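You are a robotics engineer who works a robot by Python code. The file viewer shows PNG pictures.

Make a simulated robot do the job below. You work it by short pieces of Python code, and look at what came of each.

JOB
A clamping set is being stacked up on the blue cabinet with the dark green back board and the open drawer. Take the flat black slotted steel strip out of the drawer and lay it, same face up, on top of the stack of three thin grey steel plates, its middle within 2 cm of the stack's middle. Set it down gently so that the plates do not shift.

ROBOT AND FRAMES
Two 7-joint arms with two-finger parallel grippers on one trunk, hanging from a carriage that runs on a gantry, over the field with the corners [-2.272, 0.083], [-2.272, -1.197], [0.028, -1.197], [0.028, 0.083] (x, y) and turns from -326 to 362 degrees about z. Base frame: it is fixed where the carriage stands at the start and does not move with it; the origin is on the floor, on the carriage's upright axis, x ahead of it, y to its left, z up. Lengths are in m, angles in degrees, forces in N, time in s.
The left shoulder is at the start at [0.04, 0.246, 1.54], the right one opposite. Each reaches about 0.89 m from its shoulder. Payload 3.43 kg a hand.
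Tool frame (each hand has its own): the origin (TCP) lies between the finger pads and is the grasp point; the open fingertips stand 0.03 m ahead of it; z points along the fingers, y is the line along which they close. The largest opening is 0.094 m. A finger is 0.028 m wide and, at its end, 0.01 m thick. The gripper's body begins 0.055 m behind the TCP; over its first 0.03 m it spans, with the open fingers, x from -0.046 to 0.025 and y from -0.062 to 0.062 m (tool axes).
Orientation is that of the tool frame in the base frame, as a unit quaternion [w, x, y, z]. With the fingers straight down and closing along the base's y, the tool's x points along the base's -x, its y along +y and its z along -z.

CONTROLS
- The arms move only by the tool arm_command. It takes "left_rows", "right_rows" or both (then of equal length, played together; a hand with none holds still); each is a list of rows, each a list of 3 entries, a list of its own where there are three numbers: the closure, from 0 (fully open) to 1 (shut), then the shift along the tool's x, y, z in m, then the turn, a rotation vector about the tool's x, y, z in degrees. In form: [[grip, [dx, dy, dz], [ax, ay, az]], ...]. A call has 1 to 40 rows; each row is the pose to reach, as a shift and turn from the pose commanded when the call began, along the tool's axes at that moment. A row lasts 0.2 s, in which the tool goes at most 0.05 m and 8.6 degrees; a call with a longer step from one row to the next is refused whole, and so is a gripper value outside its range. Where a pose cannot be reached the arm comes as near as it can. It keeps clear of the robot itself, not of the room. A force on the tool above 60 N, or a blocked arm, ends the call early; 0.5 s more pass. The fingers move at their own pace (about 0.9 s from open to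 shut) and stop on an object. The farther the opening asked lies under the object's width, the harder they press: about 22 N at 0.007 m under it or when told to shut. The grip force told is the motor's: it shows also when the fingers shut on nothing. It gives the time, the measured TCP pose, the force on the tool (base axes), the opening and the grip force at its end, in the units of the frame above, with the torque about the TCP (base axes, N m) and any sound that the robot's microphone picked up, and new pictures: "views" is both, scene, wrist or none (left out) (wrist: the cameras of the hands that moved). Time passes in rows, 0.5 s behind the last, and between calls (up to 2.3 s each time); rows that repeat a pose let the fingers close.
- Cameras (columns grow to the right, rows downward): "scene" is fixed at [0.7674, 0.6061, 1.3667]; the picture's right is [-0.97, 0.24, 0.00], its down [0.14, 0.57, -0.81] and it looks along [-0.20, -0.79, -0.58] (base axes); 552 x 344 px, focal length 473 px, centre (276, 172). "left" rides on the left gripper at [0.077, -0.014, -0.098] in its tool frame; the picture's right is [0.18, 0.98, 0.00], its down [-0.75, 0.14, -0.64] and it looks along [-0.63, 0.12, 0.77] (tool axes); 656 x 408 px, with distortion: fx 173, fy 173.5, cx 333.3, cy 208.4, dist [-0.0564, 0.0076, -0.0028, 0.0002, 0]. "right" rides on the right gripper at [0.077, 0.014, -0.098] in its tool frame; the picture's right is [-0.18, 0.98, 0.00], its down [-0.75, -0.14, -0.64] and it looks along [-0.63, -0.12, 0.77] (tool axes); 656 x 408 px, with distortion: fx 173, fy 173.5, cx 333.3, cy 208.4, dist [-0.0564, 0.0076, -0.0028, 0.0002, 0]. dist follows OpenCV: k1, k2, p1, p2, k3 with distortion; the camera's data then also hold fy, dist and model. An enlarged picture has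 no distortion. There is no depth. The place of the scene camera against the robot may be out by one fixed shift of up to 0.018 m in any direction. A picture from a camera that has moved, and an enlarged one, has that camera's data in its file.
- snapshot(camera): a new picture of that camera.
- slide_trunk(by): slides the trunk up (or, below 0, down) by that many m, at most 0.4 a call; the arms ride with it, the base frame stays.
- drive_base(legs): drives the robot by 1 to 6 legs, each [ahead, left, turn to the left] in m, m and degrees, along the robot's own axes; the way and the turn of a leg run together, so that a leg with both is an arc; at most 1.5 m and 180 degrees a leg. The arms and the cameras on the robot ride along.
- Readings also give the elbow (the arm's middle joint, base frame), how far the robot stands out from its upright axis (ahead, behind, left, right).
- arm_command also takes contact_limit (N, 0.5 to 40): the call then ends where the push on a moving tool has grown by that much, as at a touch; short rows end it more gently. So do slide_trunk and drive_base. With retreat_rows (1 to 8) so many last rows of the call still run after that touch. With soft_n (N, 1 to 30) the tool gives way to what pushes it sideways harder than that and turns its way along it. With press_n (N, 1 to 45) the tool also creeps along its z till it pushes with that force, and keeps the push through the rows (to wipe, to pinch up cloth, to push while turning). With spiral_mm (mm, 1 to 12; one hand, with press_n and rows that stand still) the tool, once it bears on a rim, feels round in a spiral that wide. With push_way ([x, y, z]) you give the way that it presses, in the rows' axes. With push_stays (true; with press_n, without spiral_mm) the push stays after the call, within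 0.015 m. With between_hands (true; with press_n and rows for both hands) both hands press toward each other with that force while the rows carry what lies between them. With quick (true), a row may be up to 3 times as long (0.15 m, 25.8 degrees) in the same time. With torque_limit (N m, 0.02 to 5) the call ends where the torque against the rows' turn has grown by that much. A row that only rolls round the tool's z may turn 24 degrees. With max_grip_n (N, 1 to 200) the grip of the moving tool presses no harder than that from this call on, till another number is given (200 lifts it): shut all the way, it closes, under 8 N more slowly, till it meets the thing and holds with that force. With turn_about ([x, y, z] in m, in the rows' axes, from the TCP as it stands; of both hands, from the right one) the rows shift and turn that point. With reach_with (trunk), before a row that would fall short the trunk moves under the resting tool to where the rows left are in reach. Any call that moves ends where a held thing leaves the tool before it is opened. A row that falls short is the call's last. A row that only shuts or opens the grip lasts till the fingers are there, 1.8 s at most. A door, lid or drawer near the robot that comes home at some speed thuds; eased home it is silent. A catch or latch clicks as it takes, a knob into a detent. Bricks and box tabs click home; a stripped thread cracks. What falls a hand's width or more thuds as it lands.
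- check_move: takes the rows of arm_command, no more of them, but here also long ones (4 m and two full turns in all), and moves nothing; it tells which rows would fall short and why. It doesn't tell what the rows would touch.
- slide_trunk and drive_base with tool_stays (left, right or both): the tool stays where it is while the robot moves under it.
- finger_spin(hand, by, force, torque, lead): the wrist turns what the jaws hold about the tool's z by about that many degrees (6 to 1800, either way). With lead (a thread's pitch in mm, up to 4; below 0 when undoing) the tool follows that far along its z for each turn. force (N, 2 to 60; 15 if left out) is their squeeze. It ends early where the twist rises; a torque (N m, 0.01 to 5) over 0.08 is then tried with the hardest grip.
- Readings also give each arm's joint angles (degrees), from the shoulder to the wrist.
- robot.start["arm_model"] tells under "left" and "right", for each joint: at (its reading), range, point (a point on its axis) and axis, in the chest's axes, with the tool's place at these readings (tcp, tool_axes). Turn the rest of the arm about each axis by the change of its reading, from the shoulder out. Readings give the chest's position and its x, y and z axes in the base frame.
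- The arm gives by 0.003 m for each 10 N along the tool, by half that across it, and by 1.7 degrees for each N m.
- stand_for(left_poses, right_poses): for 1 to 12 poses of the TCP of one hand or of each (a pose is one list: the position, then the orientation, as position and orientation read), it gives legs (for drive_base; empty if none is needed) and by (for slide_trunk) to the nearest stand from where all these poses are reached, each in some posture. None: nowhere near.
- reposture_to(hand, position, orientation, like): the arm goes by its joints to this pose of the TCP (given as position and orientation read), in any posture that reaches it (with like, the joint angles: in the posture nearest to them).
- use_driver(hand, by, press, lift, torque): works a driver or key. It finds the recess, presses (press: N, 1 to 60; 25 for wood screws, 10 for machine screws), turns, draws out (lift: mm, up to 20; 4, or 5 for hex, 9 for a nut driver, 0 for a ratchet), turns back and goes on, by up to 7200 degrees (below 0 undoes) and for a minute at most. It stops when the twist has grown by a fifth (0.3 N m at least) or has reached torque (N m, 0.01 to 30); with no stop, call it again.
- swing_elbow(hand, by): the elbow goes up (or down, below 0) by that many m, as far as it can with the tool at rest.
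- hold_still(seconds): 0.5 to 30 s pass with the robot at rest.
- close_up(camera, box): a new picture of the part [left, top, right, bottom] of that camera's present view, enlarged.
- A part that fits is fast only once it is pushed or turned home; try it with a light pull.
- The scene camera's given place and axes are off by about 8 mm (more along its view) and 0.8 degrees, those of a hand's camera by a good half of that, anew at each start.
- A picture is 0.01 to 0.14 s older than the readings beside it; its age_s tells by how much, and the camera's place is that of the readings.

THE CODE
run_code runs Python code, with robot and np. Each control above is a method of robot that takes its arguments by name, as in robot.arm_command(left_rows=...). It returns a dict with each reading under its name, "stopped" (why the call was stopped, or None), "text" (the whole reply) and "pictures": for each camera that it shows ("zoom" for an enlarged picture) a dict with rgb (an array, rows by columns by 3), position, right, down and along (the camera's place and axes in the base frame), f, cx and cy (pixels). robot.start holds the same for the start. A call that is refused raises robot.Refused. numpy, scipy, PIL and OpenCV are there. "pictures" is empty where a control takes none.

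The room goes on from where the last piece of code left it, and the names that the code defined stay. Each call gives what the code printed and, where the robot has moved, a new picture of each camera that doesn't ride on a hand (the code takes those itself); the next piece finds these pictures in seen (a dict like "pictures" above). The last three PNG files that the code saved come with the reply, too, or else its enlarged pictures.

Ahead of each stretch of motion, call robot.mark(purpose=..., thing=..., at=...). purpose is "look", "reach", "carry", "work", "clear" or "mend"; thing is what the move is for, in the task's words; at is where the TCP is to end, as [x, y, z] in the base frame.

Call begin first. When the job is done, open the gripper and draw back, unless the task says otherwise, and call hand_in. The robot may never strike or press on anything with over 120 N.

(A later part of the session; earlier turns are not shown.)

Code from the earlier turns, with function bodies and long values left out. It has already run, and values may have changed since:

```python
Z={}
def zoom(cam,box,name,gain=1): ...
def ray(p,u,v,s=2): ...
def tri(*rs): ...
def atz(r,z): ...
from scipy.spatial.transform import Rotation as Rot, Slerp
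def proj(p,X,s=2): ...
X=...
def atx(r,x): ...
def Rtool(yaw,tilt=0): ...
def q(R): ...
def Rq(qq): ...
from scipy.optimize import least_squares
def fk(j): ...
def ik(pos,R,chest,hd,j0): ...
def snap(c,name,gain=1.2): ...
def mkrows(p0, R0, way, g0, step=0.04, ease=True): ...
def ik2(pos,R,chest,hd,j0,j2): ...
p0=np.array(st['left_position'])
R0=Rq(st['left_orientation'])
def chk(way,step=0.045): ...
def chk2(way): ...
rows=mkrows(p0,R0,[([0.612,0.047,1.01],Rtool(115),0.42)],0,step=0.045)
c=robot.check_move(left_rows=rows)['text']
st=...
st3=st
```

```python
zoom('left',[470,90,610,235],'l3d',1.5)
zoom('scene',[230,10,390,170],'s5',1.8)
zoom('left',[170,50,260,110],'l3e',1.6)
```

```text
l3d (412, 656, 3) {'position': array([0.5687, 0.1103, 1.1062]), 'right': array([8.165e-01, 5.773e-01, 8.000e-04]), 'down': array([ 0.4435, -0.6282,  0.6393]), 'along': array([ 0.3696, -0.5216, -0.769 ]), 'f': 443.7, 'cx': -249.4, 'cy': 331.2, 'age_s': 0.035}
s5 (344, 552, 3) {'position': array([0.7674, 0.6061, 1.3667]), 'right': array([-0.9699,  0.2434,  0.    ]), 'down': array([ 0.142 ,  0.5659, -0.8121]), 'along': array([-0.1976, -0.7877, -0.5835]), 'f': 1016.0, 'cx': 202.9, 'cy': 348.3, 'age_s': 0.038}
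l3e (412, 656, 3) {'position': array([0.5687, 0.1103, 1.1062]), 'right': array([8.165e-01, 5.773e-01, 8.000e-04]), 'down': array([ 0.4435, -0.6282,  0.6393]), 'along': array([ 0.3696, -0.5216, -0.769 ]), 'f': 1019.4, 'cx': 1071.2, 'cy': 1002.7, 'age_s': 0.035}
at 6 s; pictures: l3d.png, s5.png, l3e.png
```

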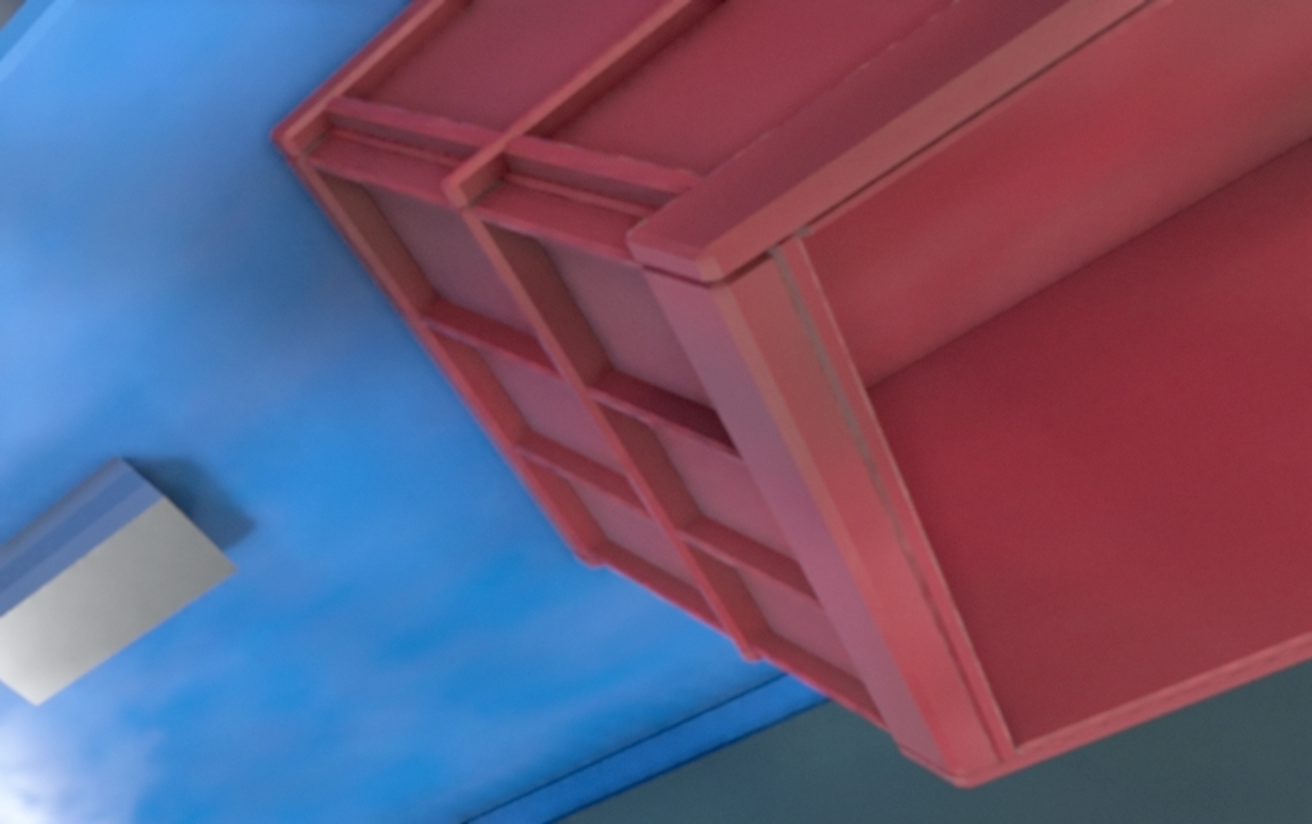

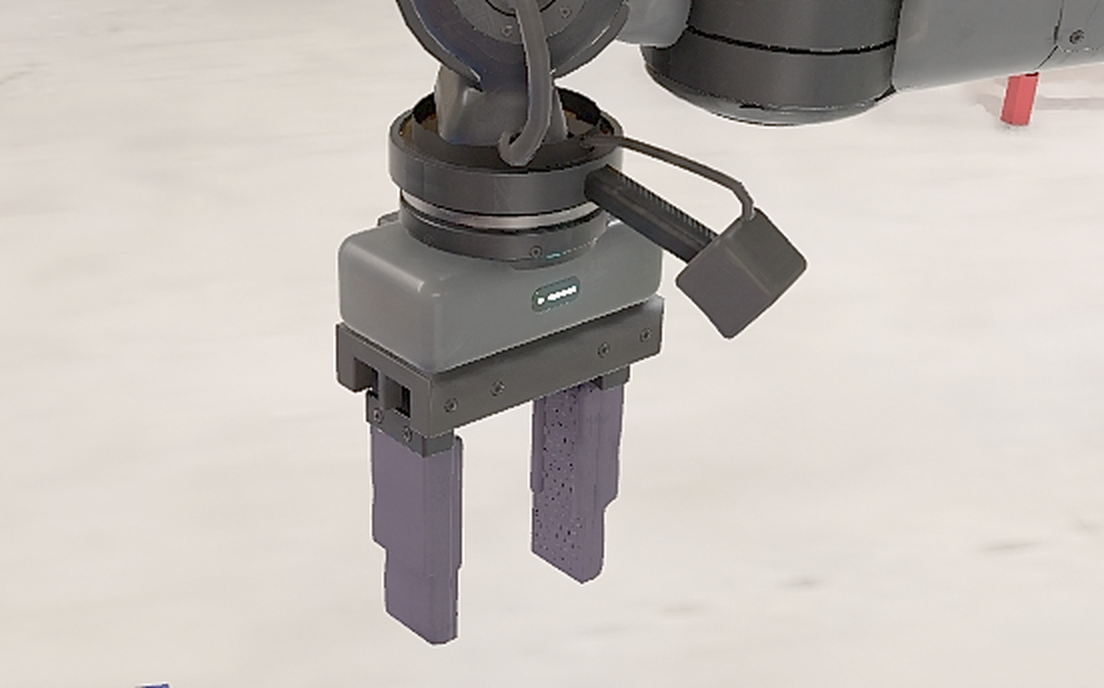

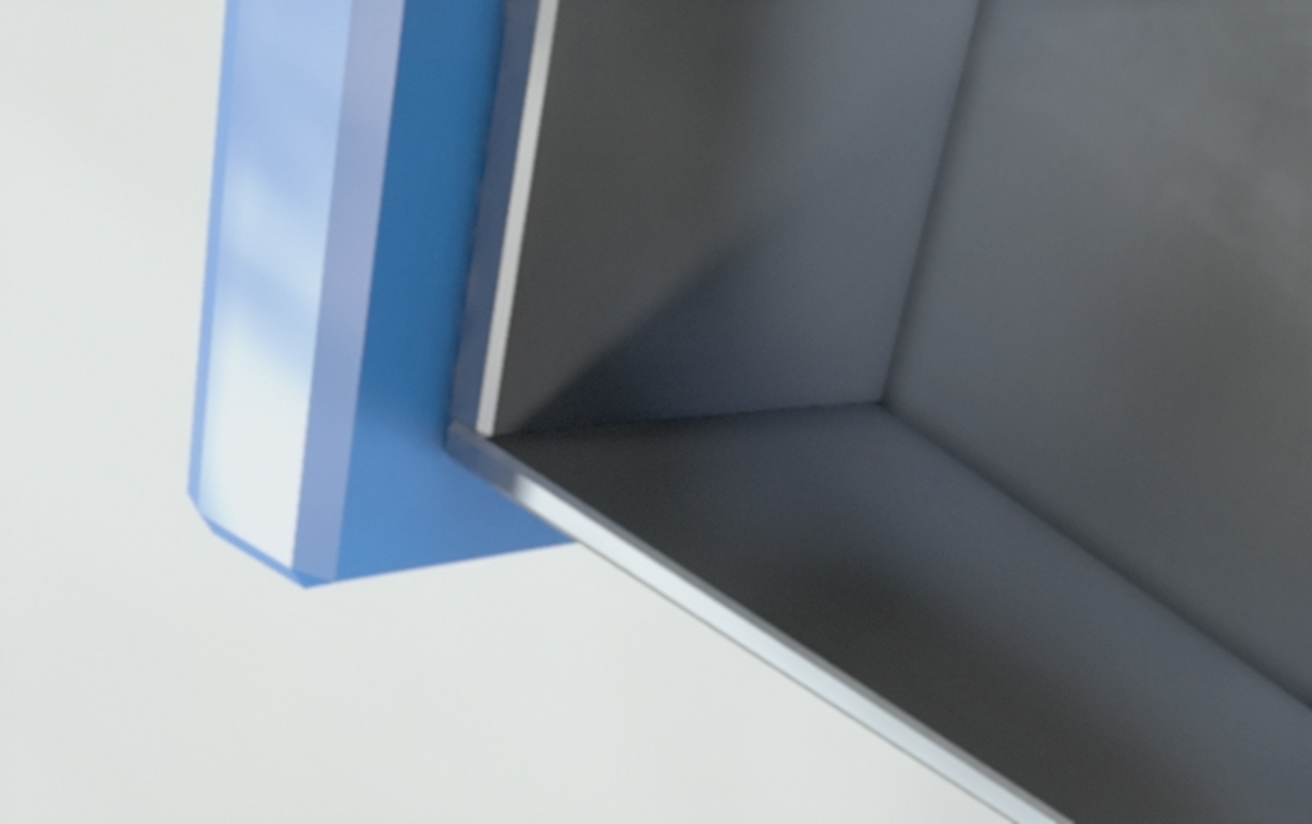

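```python
obs={'A':[('s1',312,192),('r1',450,638),('l3a',651,727)],
'B':[('s1',431,124),('r1',397,533),('l3a',506,703)],
'C':[('s1',762,440),('r1',836,238),('l1',602,380),('l2b',768,125),('l3a',603,99)],
'D':[('s1',640,520),('r1',879,360),('l1',666,519),('l2b',884,184),('l3a',771,133)],
'Cb':[('s1',760,487),('r1',812,226),('l1',614,349),('l2b',708,143)],
'P1':[('s2',721,144),('l2a',497,552),('l3b',336,576)],
'P2':[('s2',399,191),('l2a',508,710),('l3b',521,710)],
'P3':[('l2a',1178,392),('l3b',1000,385)],'P4':[('l2a',1213,187),('l3b',822,215)],
'Q1':[('l2a',305,492),('l3b',269,466)],'Q4':[('l2a',945,147),('l3b',713,117)],
'wall':[('s4',474,254),('r2',469,124),('l3e',490,435)],'floor':[('s4',421,565),('l3e',885,403)],
'crateT':[('s3',545,550),('l3d',712,265)],'crateR':[('r3',1050,425),('l3d',630,235)],'crateB':[('r3',882,280),('l3d',273,132)],
'lip':[('l2c',718,500),('l3c',474,550),('s3',744,152)]}
def tp(s,v,h='left'): return np.array(s[h+'_position'])+Rq(s[h+'_orientation']).apply(v)
s0=robot.start
known=[('g1',937,647,tp(s0,[0,.057,.03])),('g1',776,487,tp(s0,[0,-.047,.03])),('g1',322,189,tp(s0,[0,.057,.03],'right')),('g1',263,116,tp(s0,[0,-.047,.03],'right')),
('s5',411,629,tp(st3,[0,.0368,.03])),('s5',557,567,tp(st3,[0,-.0268,.03])),
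('l3c',935,102,tp(st3,[.014,.0268,.03])),('l3c',810,430,tp(st3,[-.014,.0268,.03])),
('l1',487,195,tp(s0,[.014,-.047,.03])),('l1',495,690,tp(s0,[-.014,-.047,.03])),
('r3',380,85,tp(s0,[.014,.047,.03],'right')),('r3',379,250,tp(s0,[-.014,.047,.03],'right'))]
def ci(n): return {'s':0,'g':0,'l':1,'r':2}[n[0]]
def corr(n,c):
    p=dict(Z[n]);A=np.c_[p['right'],p['down'],p['along']];k=ci(n)
    p['position']=p['position']+A@c[k,:3];A=A@Rot.from_rotvec(c[k,3:]).as_matrix()
    p['right'],p['down'],p['along']=A.T;return p
def bundle():
    global CAL,X
    names=list(obs);X0=np.array([tri(*[ray(Z[n],u,v) for n,u,v in obs[k]])[0] for k in names])
    sig=np.array([[.012]*3+[.012]*3,[.004]*3+[.007]*3,[.004]*3+[.007]*3])
    def f(x):
        c=x[:18].reshape(3,6);Xs=x[18:].reshape(-1,3);res=[(c/sig).ravel()];cc={n:corr(n,c) for n in used}
        for k,Xi in zip(names,Xs):
            for n,u,v in obs[k]:
                o,d=ray(cc[n],u,v);res.append(np.cross(Xi-o,d)/0.001)
        for n,u,v,Xi in known:
            o,d=ray(cc[n],u,v);res.append(np.cross(Xi-o,d)/0.0012)
        return np.concatenate(res)
    used={n for k in obs for n,_,_ in obs[k]}|{k[0] for k in known}
    s=least_squares(f,np.r_[np.zeros(18),X0.ravel()],loss='soft_l1',x_scale=0.01)
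    CAL=s.x[:18].reshape(3,6);X=dict(zip(names,s.x[18:].reshape(-1,3)))
    print(CAL.round(4))
    for k in names: print(k,X[k].round(4),tri(*[ray(corr(n,CAL),u,v) for n,u,v in obs[k]])[1])
    print([round(float(np.linalg.norm(np.cross(Xi-ray(corr(n,CAL),u,v)[0],ray(corr(n,CAL),u,v)[1]))),4) for n,u,v,Xi in known])
    sc=np.mean([X[k] for k in 'ABCD'],0);ax=X['C']+X['D']-X['A']-X['B']
    print('strip',sc.round(4),np.degrees(np.arctan2(ax[1],ax[0])),'stack',np.mean([X['P%d'%i] for i in(1,2,3,4)],0).round(4))
bundle()
zt=X['Q1'][2]-0.003
print('edge',[atz(ray(corr(n,CAL),u,v),zt) for n,u,v in[('l3c',893,0),('l3c',600,380),('l3a',1140,822),('l3a',1311,628),('l3d',0,58),('l2c',1290,2)]])
```

```text
[[ 0.0036  0.0089 -0.0012 -0.0052 -0.0287 -0.0096]
 [-0.0037  0.0027  0.002  -0.0089  0.0082  0.0014]
 [ 0.0012  0.0041 -0.003  -0.0128  0.0036  0.0122]]
A [0.6684 0.0075 0.6751] [0.0002, 0.0005, 0.0003]
B [ 0.6422 -0.0051  0.6749] [0.0002, 0.0005, 0.0006]
C [0.5996 0.0842 0.6755] [0.0001, 0.0001, 0.0003, 0.0002, 0.0001]
D [0.6257 0.0966 0.6755] [0.0001, 0.0003, 0.0006, 0.0003, 0.0005]
Cb [0.5999 0.0841 0.6626] [0.0006, 0.0001, 0.0005, 0.0003]
P1 [0.8347 0.0333 0.8484] [0.0006, 0.0001, 0.0008]
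P2 [0.8848 0.0333 0.8484] [0.0009, 0.0004, 0.0005]
P3 [0.8843 0.1136 0.848 ] [0.0003, 0.0003]
P4 [0.8346 0.1135 0.8479] [0.0003, 0.0003]
Q1 [0.8353 0.0337 0.8178] [0.0002, 0.0002]
Q4 [0.8353 0.1139 0.818 ] [0.0001, 0.0001]
wall [ 0.4033 -0.0312  0.7695] [0.0006, 0.0007, 0.0005]
floor [ 0.4037 -0.0306  0.6607] [0.0007, 0.0007]
crateT [0.7743 0.1938 0.9391] [0.0007, 0.0007]
crateR [0.7763 0.1952 0.9215] [0.0002, 0.0002]
crateB [0.7757 0.1949 0.819 ] [0.0005, 0.0005]
lip [ 0.6995 -0.0676  0.8348] [0.0002, 0.0006, 0.0006]
[0.0006, 0.0011, 0.0005, 0.0014, 0.0005, 0.0007, 0.0013, 0.002, 0.0021, 0.0014, 0.0001, 0.0003]
strip [0.634  0.0458 0.6752] 115.544367640303 stack [0.8596 0.0734 0.8482]
edge [array([0.6989, 0.0351, 0.8148]), array([ 0.705 , -0.0397,  0.8148]), array([0.6994, 0.0685, 0.8148]), array([0.6991, 0.0996, 0.8148]), array([0.6984, 0.1612, 0.8148]), array([0.6993, 0.0124, 0.8148])]
at 6 s; pictures: none, as the robot has not moved
```

```python
p0=np.array(st['left_position']);R0=Rq(st['left_orientation'])
for dz in (0.16,0.18,0.2):
    way=[([x,y,z+dz],Rtool(a)) for x,y,z,a in[(.634,.046,.69,115.5),(.63,.046,.87,115),(.68,.05,.905,110),(.86,.073,.91,90),(.86,.073,.87,90),(.86,.073,.94,90),(.75,.06,.95,90)]]
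    print(dz,chk2(way))
snap('right','r4');
```

```text
0.16 every row is in reach
0.18 every row is in reach
0.2 every row is in reach
at 6 s; pictures: scene, r4.png
```

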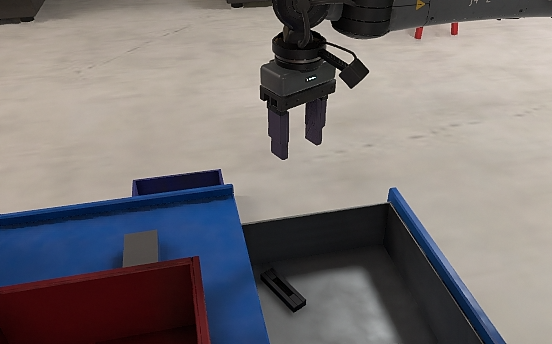

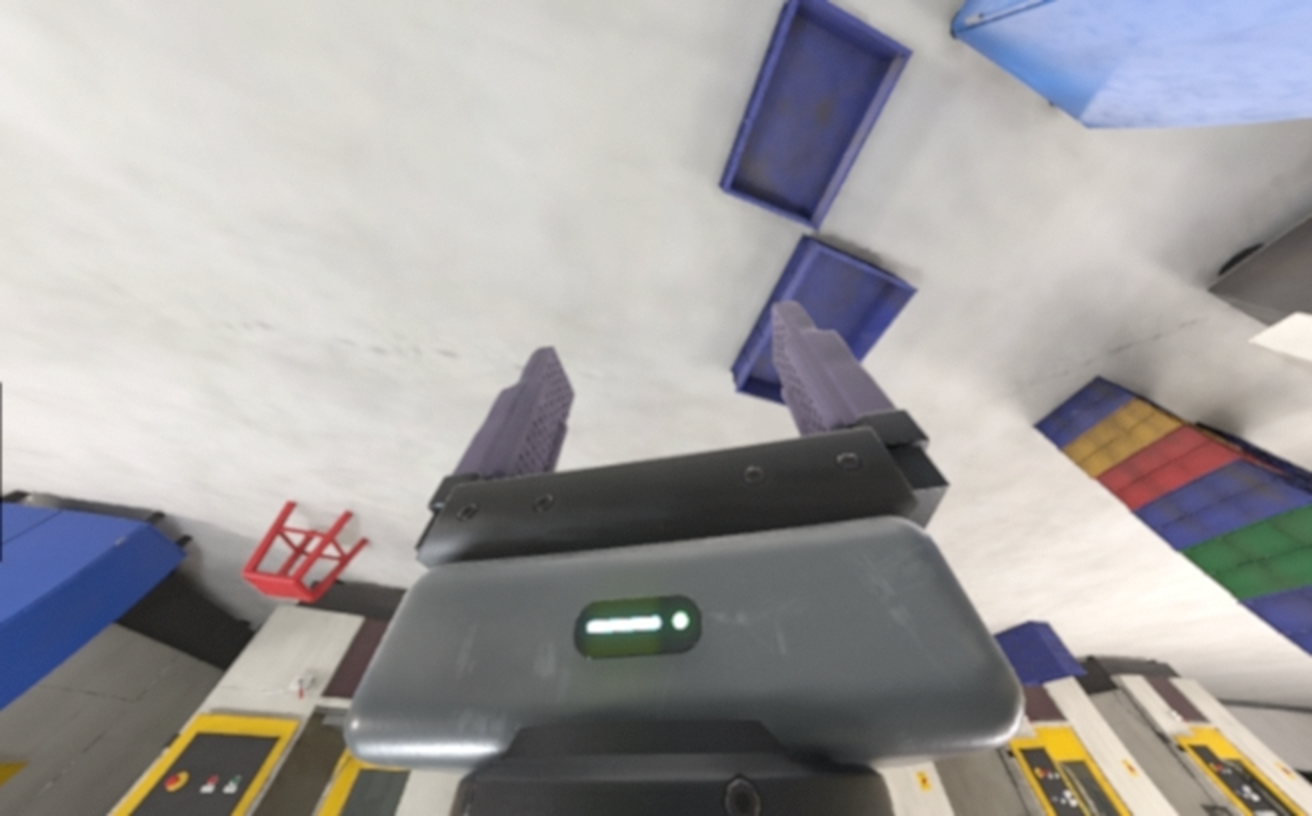

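```python
robot.mark(purpose="reach",thing="flat black slotted steel strip",at=[0.613,0.046,0.828])
st=robot.slide_trunk(by=-0.18);print(st['text']);st4=st
snap('left','l4')
zoom('left',[290,90,420,215],'l4a',1.8)
zoom('left',[440,230,560,320],'l4b',1.3);
```

```text
t: 9.0
left_position: [0.6132, 0.0459, 0.8292]
left_orientation: [-0.002, 0.539, 0.842, 0.0]
left_contact_force: [-0.1, 0.1, -0.1]
left_ft_torque: [0.0, 0.03, 0.02]
left_width: 0.0535
left_grip_force: 0.1
left_joint angles: [-3.1, -5.5, 55.7, 101.1, -8.0, -95.1, -53.0]
left_elbow: [0.2525, 0.0837, 1.0228]
right_position: [0.1636, -0.5346, 0.9138]
right_orientation: [0.0, 0.502, 0.865, 0.0]
right_contact_force: [-0.1, -0.3, -0.2]
right_ft_torque: [0.03, 0.0, -0.02]
right_width: 0.0943
right_grip_force: 0.1
right_joint angles: [19.1, -3.5, -11.6, 83.7, 2.4, -103.1, 9.7]
right_elbow: [-0.0733, -0.2659, 1.0496]
trunk travel left (down, up): [-0.513, 0.268]
robot x, y, heading: [0.0268, -0.0009, -60.5]
stands out: [0.577, 0.094, 0.587, 0.307]
chest position: [0.0261, 0.0002, 1.3604]
chest axes: [[0.4976, -0.8674, 0.0], [0.8674, 0.4976, 0.0], [0.0, 0.0, 1.0]]
l4a (412, 656, 3) {'position': array([0.5678, 0.1104, 0.9268]), 'right': array([ 0.8158,  0.5783, -0.    ]), 'down': array([ 0.4444, -0.6268,  0.6401]), 'along': array([ 0.3701, -0.5222, -0.7684]), 'f': 553.2, 'cx': 255.4, 'cy': 389.7, 'age_s': 0.043}
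l4b (412, 656, 3) {'position': array([0.5678, 0.1104, 0.9268]), 'right': array([ 0.8158,  0.5783, -0.    ]), 'down': array([ 0.4444, -0.6268,  0.6401]), 'along': array([ 0.3701, -0.5222, -0.7684]), 'f': 692.8, 'cx': -394.3, 'cy': -89.1, 'age_s': 0.043}
at 9 s; pictures: scene, l4.png, l4a.png, l4b.png
```

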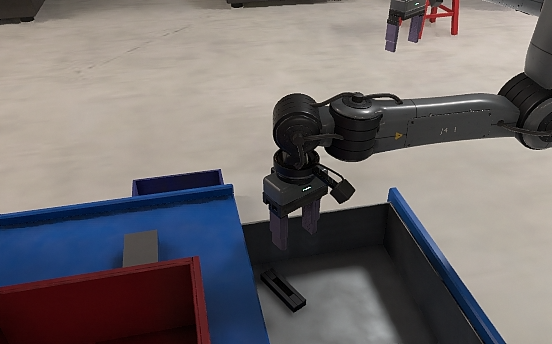

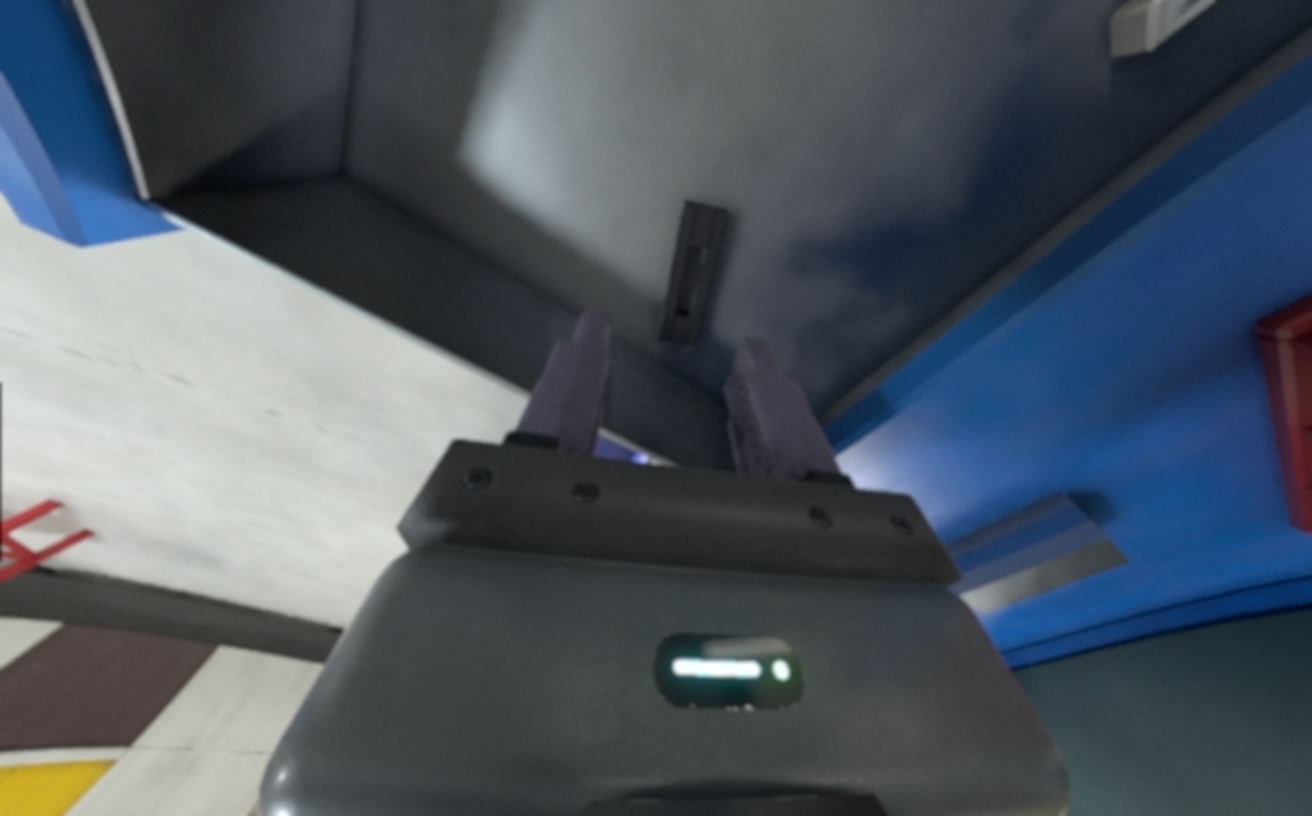

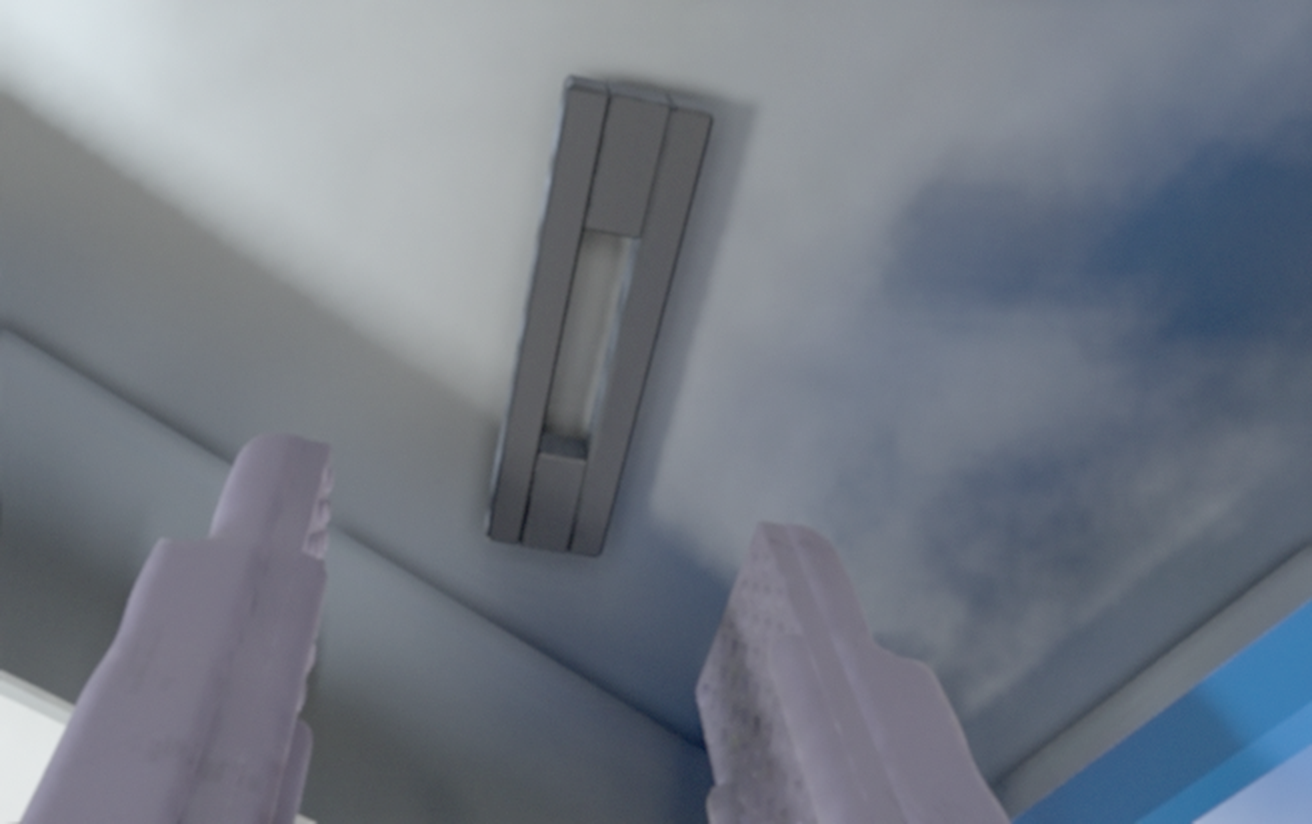

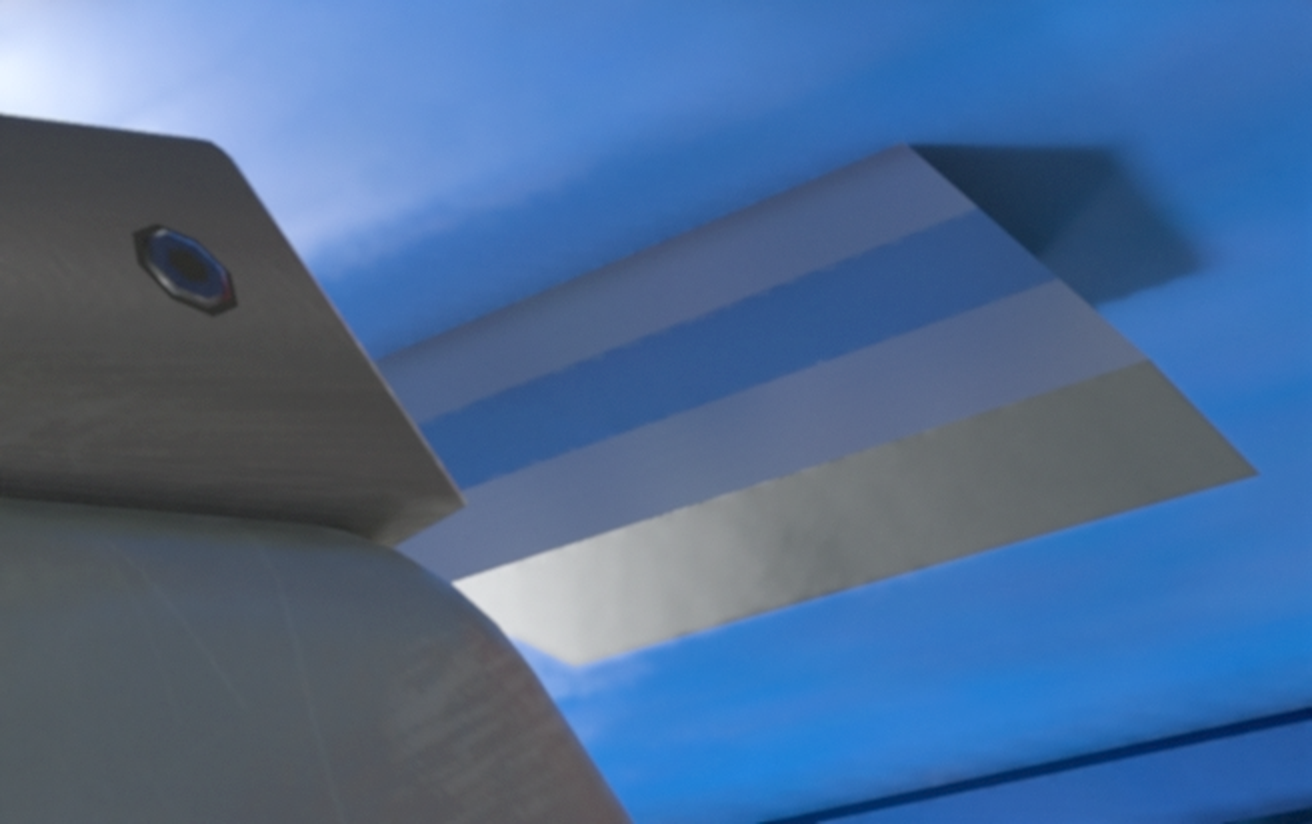

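```python
for k,n,u,v in [('A','l4a',601,555),('B','l4a',489,539),('C','l4a',569,85),('D','l4a',713,115),('P2','l4b',580,667),('P3','l4b',1258,473),('P4','l4b',1148,358),('Q4','l4b',906,144)]:
    print(k,proj(corr(n,CAL),X[k]),(u,v));obs[k].append((n,u,v))
known.append(('l4a',333,443,tp(st4,[.014,-.0268,.03])))
bundle()
zt=X['Q1'][2]-0.003
print('edge',[atz(ray(corr(n,CAL),u,v),zt) for n,u,v in[('l3c',893,0),('l3a',1140,822),('l3a',1311,628),('l4a',1135,822),('l4a',1311,703)]])
zoom('scene',[220,80,400,260],'s6',1.8);
```

```text
A [604.6 555.8] (601, 555)
B [492.3 538. ] (489, 539)
C [575.6  87.1] (569, 85)
D [718.2 116.8] (713, 115)
P2 [580.4 671.4] (580, 667)
P3 [1267.4  477.3] (1258, 473)
P4 [1156.8  363.6] (1148, 358)
Q4 [915.3 147.5] (906, 144)
[[ 0.0029  0.0097 -0.0012 -0.0042 -0.0278 -0.0104]
 [-0.0032  0.0032  0.0024 -0.0072  0.0065  0.0009]
 [ 0.0013  0.0043 -0.0032 -0.0116  0.0021  0.0125]]
A [0.6679 0.007  0.6747] [0.0002, 0.0004, 0.0005, 0.0004]
B [ 0.6417 -0.0055  0.6747] [0.0003, 0.0005, 0.0003, 0.0004]
C [0.5992 0.0838 0.6754] [0.0003, 0.0001, 0.0006, 0.0, 0.0005, 0.0007]
D [0.6253 0.0962 0.6753] [0.0002, 0.0003, 0.0009, 0.0002, 0.0008, 0.0005]
Cb [0.5995 0.0837 0.6625] [0.0007, 0.0001, 0.0007, 0.0003]
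P1 [0.8347 0.0328 0.8476] [0.0007, 0.0001, 0.0008]
P2 [0.885  0.0329 0.8473] [0.0011, 0.0004, 0.0004, 0.0004]
P3 [0.8849 0.1131 0.8468] [0.0003, 0.0003, 0.0003]
P4 [0.8352 0.1131 0.8467] [0.0003, 0.0003, 0.0002]
Q1 [0.8356 0.0333 0.8167] [0.0002, 0.0002]
Q4 [0.8357 0.1134 0.8168] [0.0001, 0.0002, 0.0003]
wall [ 0.4029 -0.0313  0.7697] [0.0006, 0.0006, 0.0006]
floor [ 0.4034 -0.0305  0.6613] [0.0007, 0.0007]
crateT [0.7744 0.1935 0.9387] [0.0009, 0.0009]
crateR [0.7766 0.1948 0.9211] [0.0003, 0.0003]
crateB [0.776  0.1948 0.8182] [0.0004, 0.0004]
lip [ 0.6993 -0.0681  0.8344] [0.0003, 0.0007, 0.0007]
[0.0006, 0.001, 0.0005, 0.0013, 0.0004, 0.0006, 0.0014, 0.0019, 0.0022, 0.0015, 0.0001, 0.0003, 0.0011]
strip [0.6335 0.0454 0.675 ] 115.52285183690311 stack [0.8599 0.073  0.8471]
edge [array([0.6993, 0.0347, 0.8137]), array([0.6998, 0.0681, 0.8137]), array([0.6995, 0.0993, 0.8137]), array([0.6989, 0.0716, 0.8137]), array([0.6992, 0.0969, 0.8137])]
s6 (344, 552, 3) {'position': array([0.7674, 0.6061, 1.3667]), 'right': array([-0.9699,  0.2434,  0.    ]), 'down': array([ 0.142 ,  0.5659, -0.8121]), 'along': array([-0.1976, -0.7877, -0.5835]), 'f': 903.1, 'cx': 211.0, 'cy': 175.8, 'age_s': 0.079}
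at 9 s; pictures: s6.png
```

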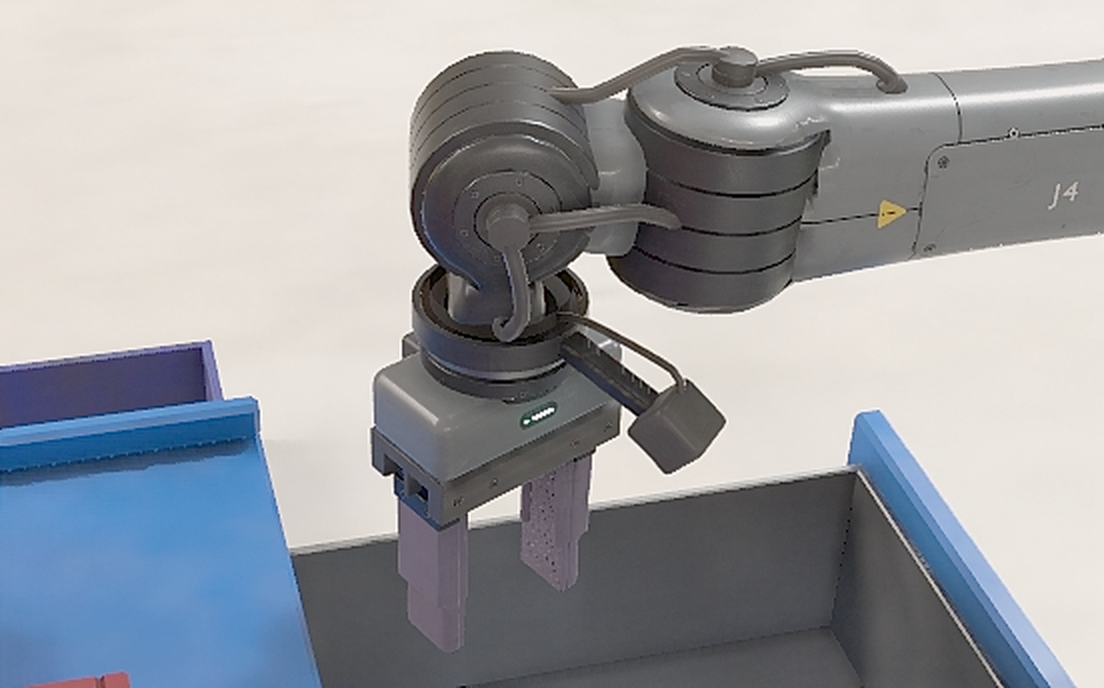

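```python
def go(way,g0,step=0.04,ease=True,**kw):
    global st
    rows=mkrows(st['left_position'],Rq(st['left_orientation']),way,g0,step=step,ease=ease)
    c=robot.check_move(left_rows=rows)['text']
    assert c.startswith('every'),c
    st=robot.arm_command(left_rows=rows,**kw)
    print({k:v for k,v in st.items() if k.startswith('left') or k in('stopped','t') or 'sound' in k})
    return st
robot.mark(purpose="reach",thing="flat black slotted steel strip",at=[0.633,0.046,0.695])
go([([0.622,0.046,0.775],Rtool(115.5),0.42),([0.6325,0.046,0.722],Rtool(115.5),0.42)],0.42,step=0.028)
if not st['stopped'] and np.linalg.norm(st['left_contact_force'])<3:
    go([([0.6332,0.046,0.695],Rtool(115.5),0.42)],0.42,step=0.01,ease=False,contact_limit=4)
snap('left','l5',1.6);zoom('left',[270,90,410,240],'l5a',1.8);
```

```text
{'stopped': None, 't': 10.7, 'left_position': [0.6307, 0.0463, 0.7215], 'left_orientation': [0.002, 0.532, 0.847, -0.002], 'left_contact_force': [0.0, 0.2, 0.8], 'left_ft_torque': [-0.01, -0.01, -0.01], 'left_width': 0.0535, 'left_grip_force': 0.1, 'left_joint angles': [-1.1, 0.4, 54.2, 77.6, -7.0, -77.2, -51.6], 'left_elbow': [0.2908, 0.0871, 1.0204], "left joints allow a turn about the tool's z of": [240.0, -360.0]}
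{'stopped': None, 't': 12.2, 'left_position': [0.6338, 0.0454, 0.6956], 'left_orientation': [0.002, 0.533, 0.846, 0.001], 'left_contact_force': [-1.0, -0.5, -0.3], 'left_ft_torque': [-0.03, -0.03, -0.01], 'left_width': 0.0535, 'left_grip_force': 0.1, 'left_joint angles': [0.0, 2.0, 53.1, 71.2, -3.7, -72.6, -53.8], 'left_elbow': [0.2986, 0.0872, 1.0223], "left joints allow a turn about the tool's z of": [240.0, -360.0]}
l5a (412, 656, 3) {'position': array([0.5875, 0.1094, 0.7919]), 'right': array([0.8061, 0.5917, 0.0023]), 'down': array([ 0.4515, -0.6177,  0.644 ]), 'along': array([ 0.3824, -0.5181, -0.7651]), 'f': 463.6, 'cx': 309.2, 'cy': 325.7, 'age_s': 0.023}
at 12 s; pictures: scene, l5.png, l5a.png
```

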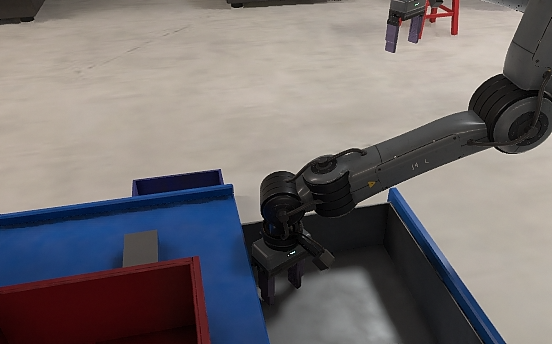

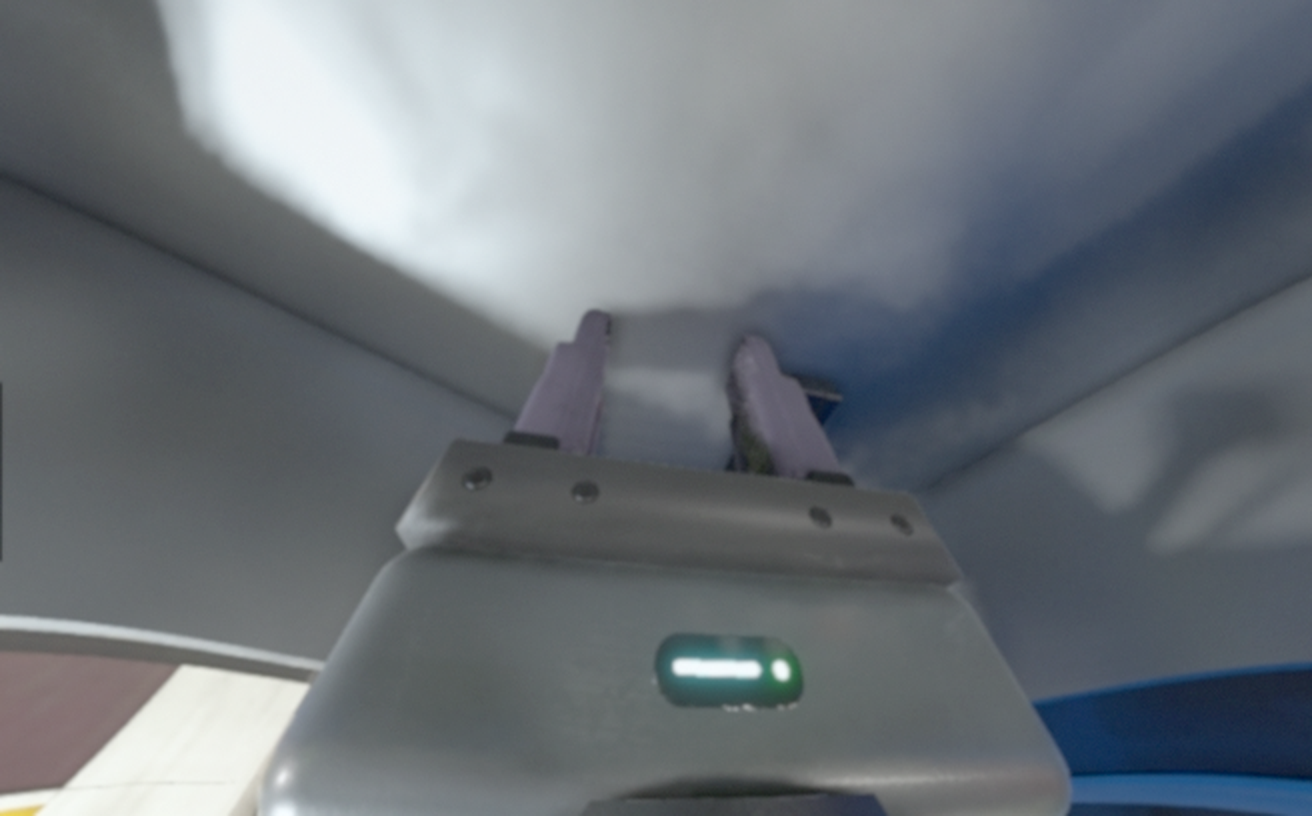

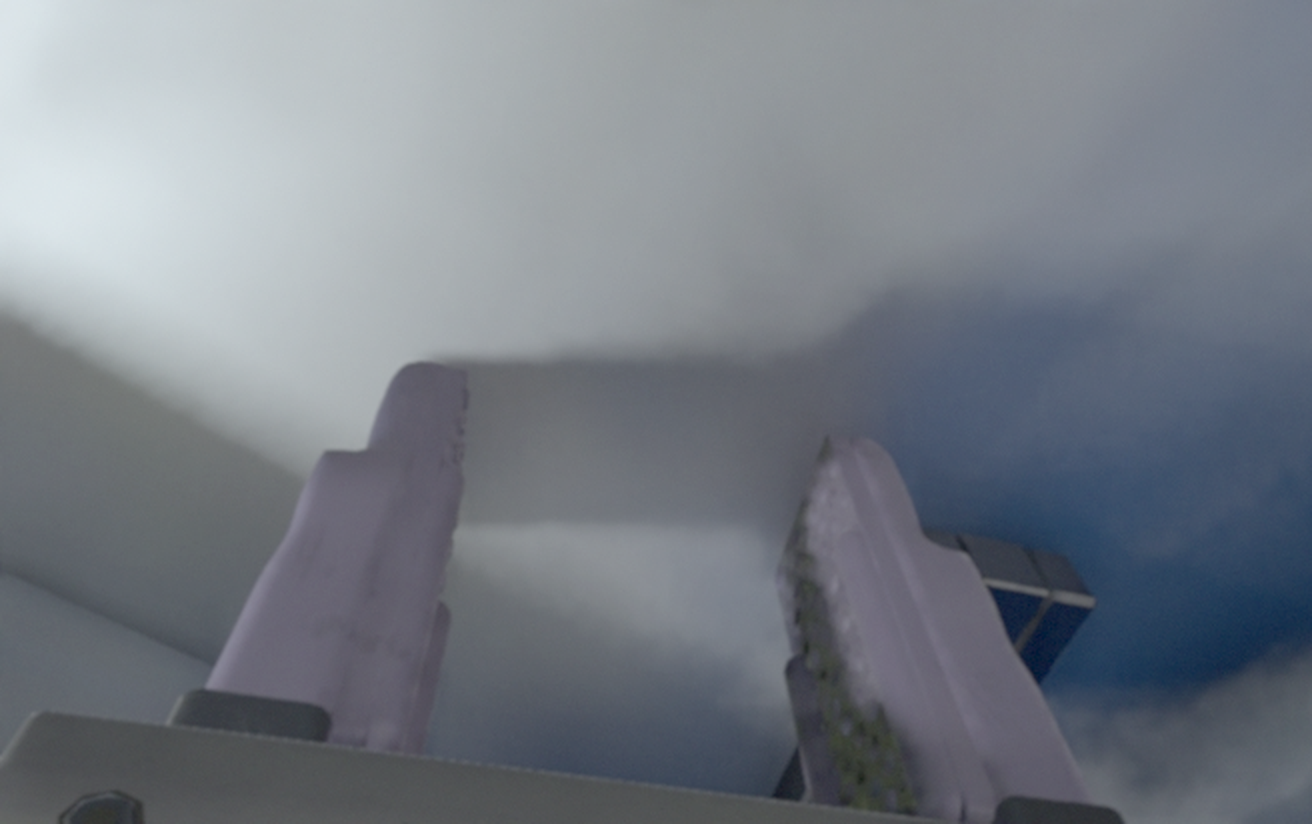

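```python
print(st['text']);st5=st
zoom('scene',[235,255,335,325],'s7',2.2)
zoom('scene',[330,170,470,260],'s8',1.5)
zoom('left',[350,170,440,245],'l5b',2.0)
print([proj(corr('l5a',CAL),X[k]) for k in 'ABCD'])
for u in[(1096,601),(1047,595),(985,582)]: print(atz(ray(corr('l5a',CAL),*u),0.675))
for u in[(1067,557),(1022,545),(957,535),(775,797),(797,750)]: print(atz(ray(corr('l5a',CAL),*u),0.6622))
```

```text
t: 12.2
left_position: [0.6338, 0.0454, 0.6956]
left_orientation: [0.002, 0.533, 0.846, 0.001]
left_contact_force: [-1.0, -0.5, -0.3]
left_ft_torque: [-0.03, -0.03, -0.01]
left_width: 0.0535
left_grip_force: 0.1
left_joint angles: [0.0, 2.0, 53.1, 71.2, -3.7, -72.6, -53.8]
left_elbow: [0.2986, 0.0872, 1.0223]
right_position: [0.162, -0.534, 0.9117]
right_orientation: [0.0, 0.502, 0.865, 0.0]
right_contact_force: [0.1, 0.4, -0.1]
right_ft_torque: [-0.03, 0.0, -0.01]
right_width: 0.0943
right_grip_force: 0.0
right_joint angles: [19.1, -3.5, -11.6, 83.6, 2.4, -103.0, 9.7]
right_elbow: [-0.0733, -0.2659, 1.0496]
left joints allow a turn about the tool's z of: [240.0, -360.0]
trunk travel left (down, up): [-0.513, 0.268]
robot x, y, heading: [0.0268, -0.0009, -60.5]
stands out: [0.577, 0.094, 0.605, 0.307]
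chest position: [0.0261, 0.0003, 1.3605]
chest axes: [[0.4976, -0.8674, 0.0], [0.8674, 0.4976, 0.0], [0.0, 0.0, 1.0]]
s7 (344, 552, 3) {'position': array([0.7674, 0.6061, 1.3667]), 'right': array([-0.9699,  0.2434,  0.    ]), 'down': array([ 0.142 ,  0.5659, -0.8121]), 'along': array([-0.1976, -0.7877, -0.5835]), 'f': 2322.3, 'cx': 231.8, 'cy': -407.9, 'age_s': 0.092}
s8 (344, 552, 3) {'position': array([0.7674, 0.6061, 1.3667]), 'right': array([-0.9699,  0.2434,  0.    ]), 'down': array([ 0.142 ,  0.5659, -0.8121]), 'along': array([-0.1976, -0.7877, -0.5835]), 'f': 1806.3, 'cx': -198.0, 'cy': 7.6, 'age_s': 0.092}
l5b (412, 656, 3) {'position': array([0.5875, 0.1094, 0.7919]), 'right': array([0.8061, 0.5917, 0.0023]), 'down': array([ 0.4515, -0.6177,  0.644 ]), 'along': array([ 0.3824, -0.5181, -0.7651]), 'f': 930.0, 'cx': -11.0, 'cy': 209.1, 'age_s': 0.023}
[array([651.9, 758.1]), array([495.1, 738.5]), array([587.6, 136.3]), array([832.3, 189. ])]
[0.7026 0.0778 0.675 ]
[0.6952 0.0739 0.675 ]
[0.6852 0.0698 0.675 ]
[0.703  0.0777 0.6622]
[0.6948 0.0747 0.6622]
[0.6844 0.0696 0.6622]
[0.7051 0.0026 0.6622]
[0.6988 0.0159 0.6622]
at 12 s; pictures: s7.png, s8.png, l5b.png
```

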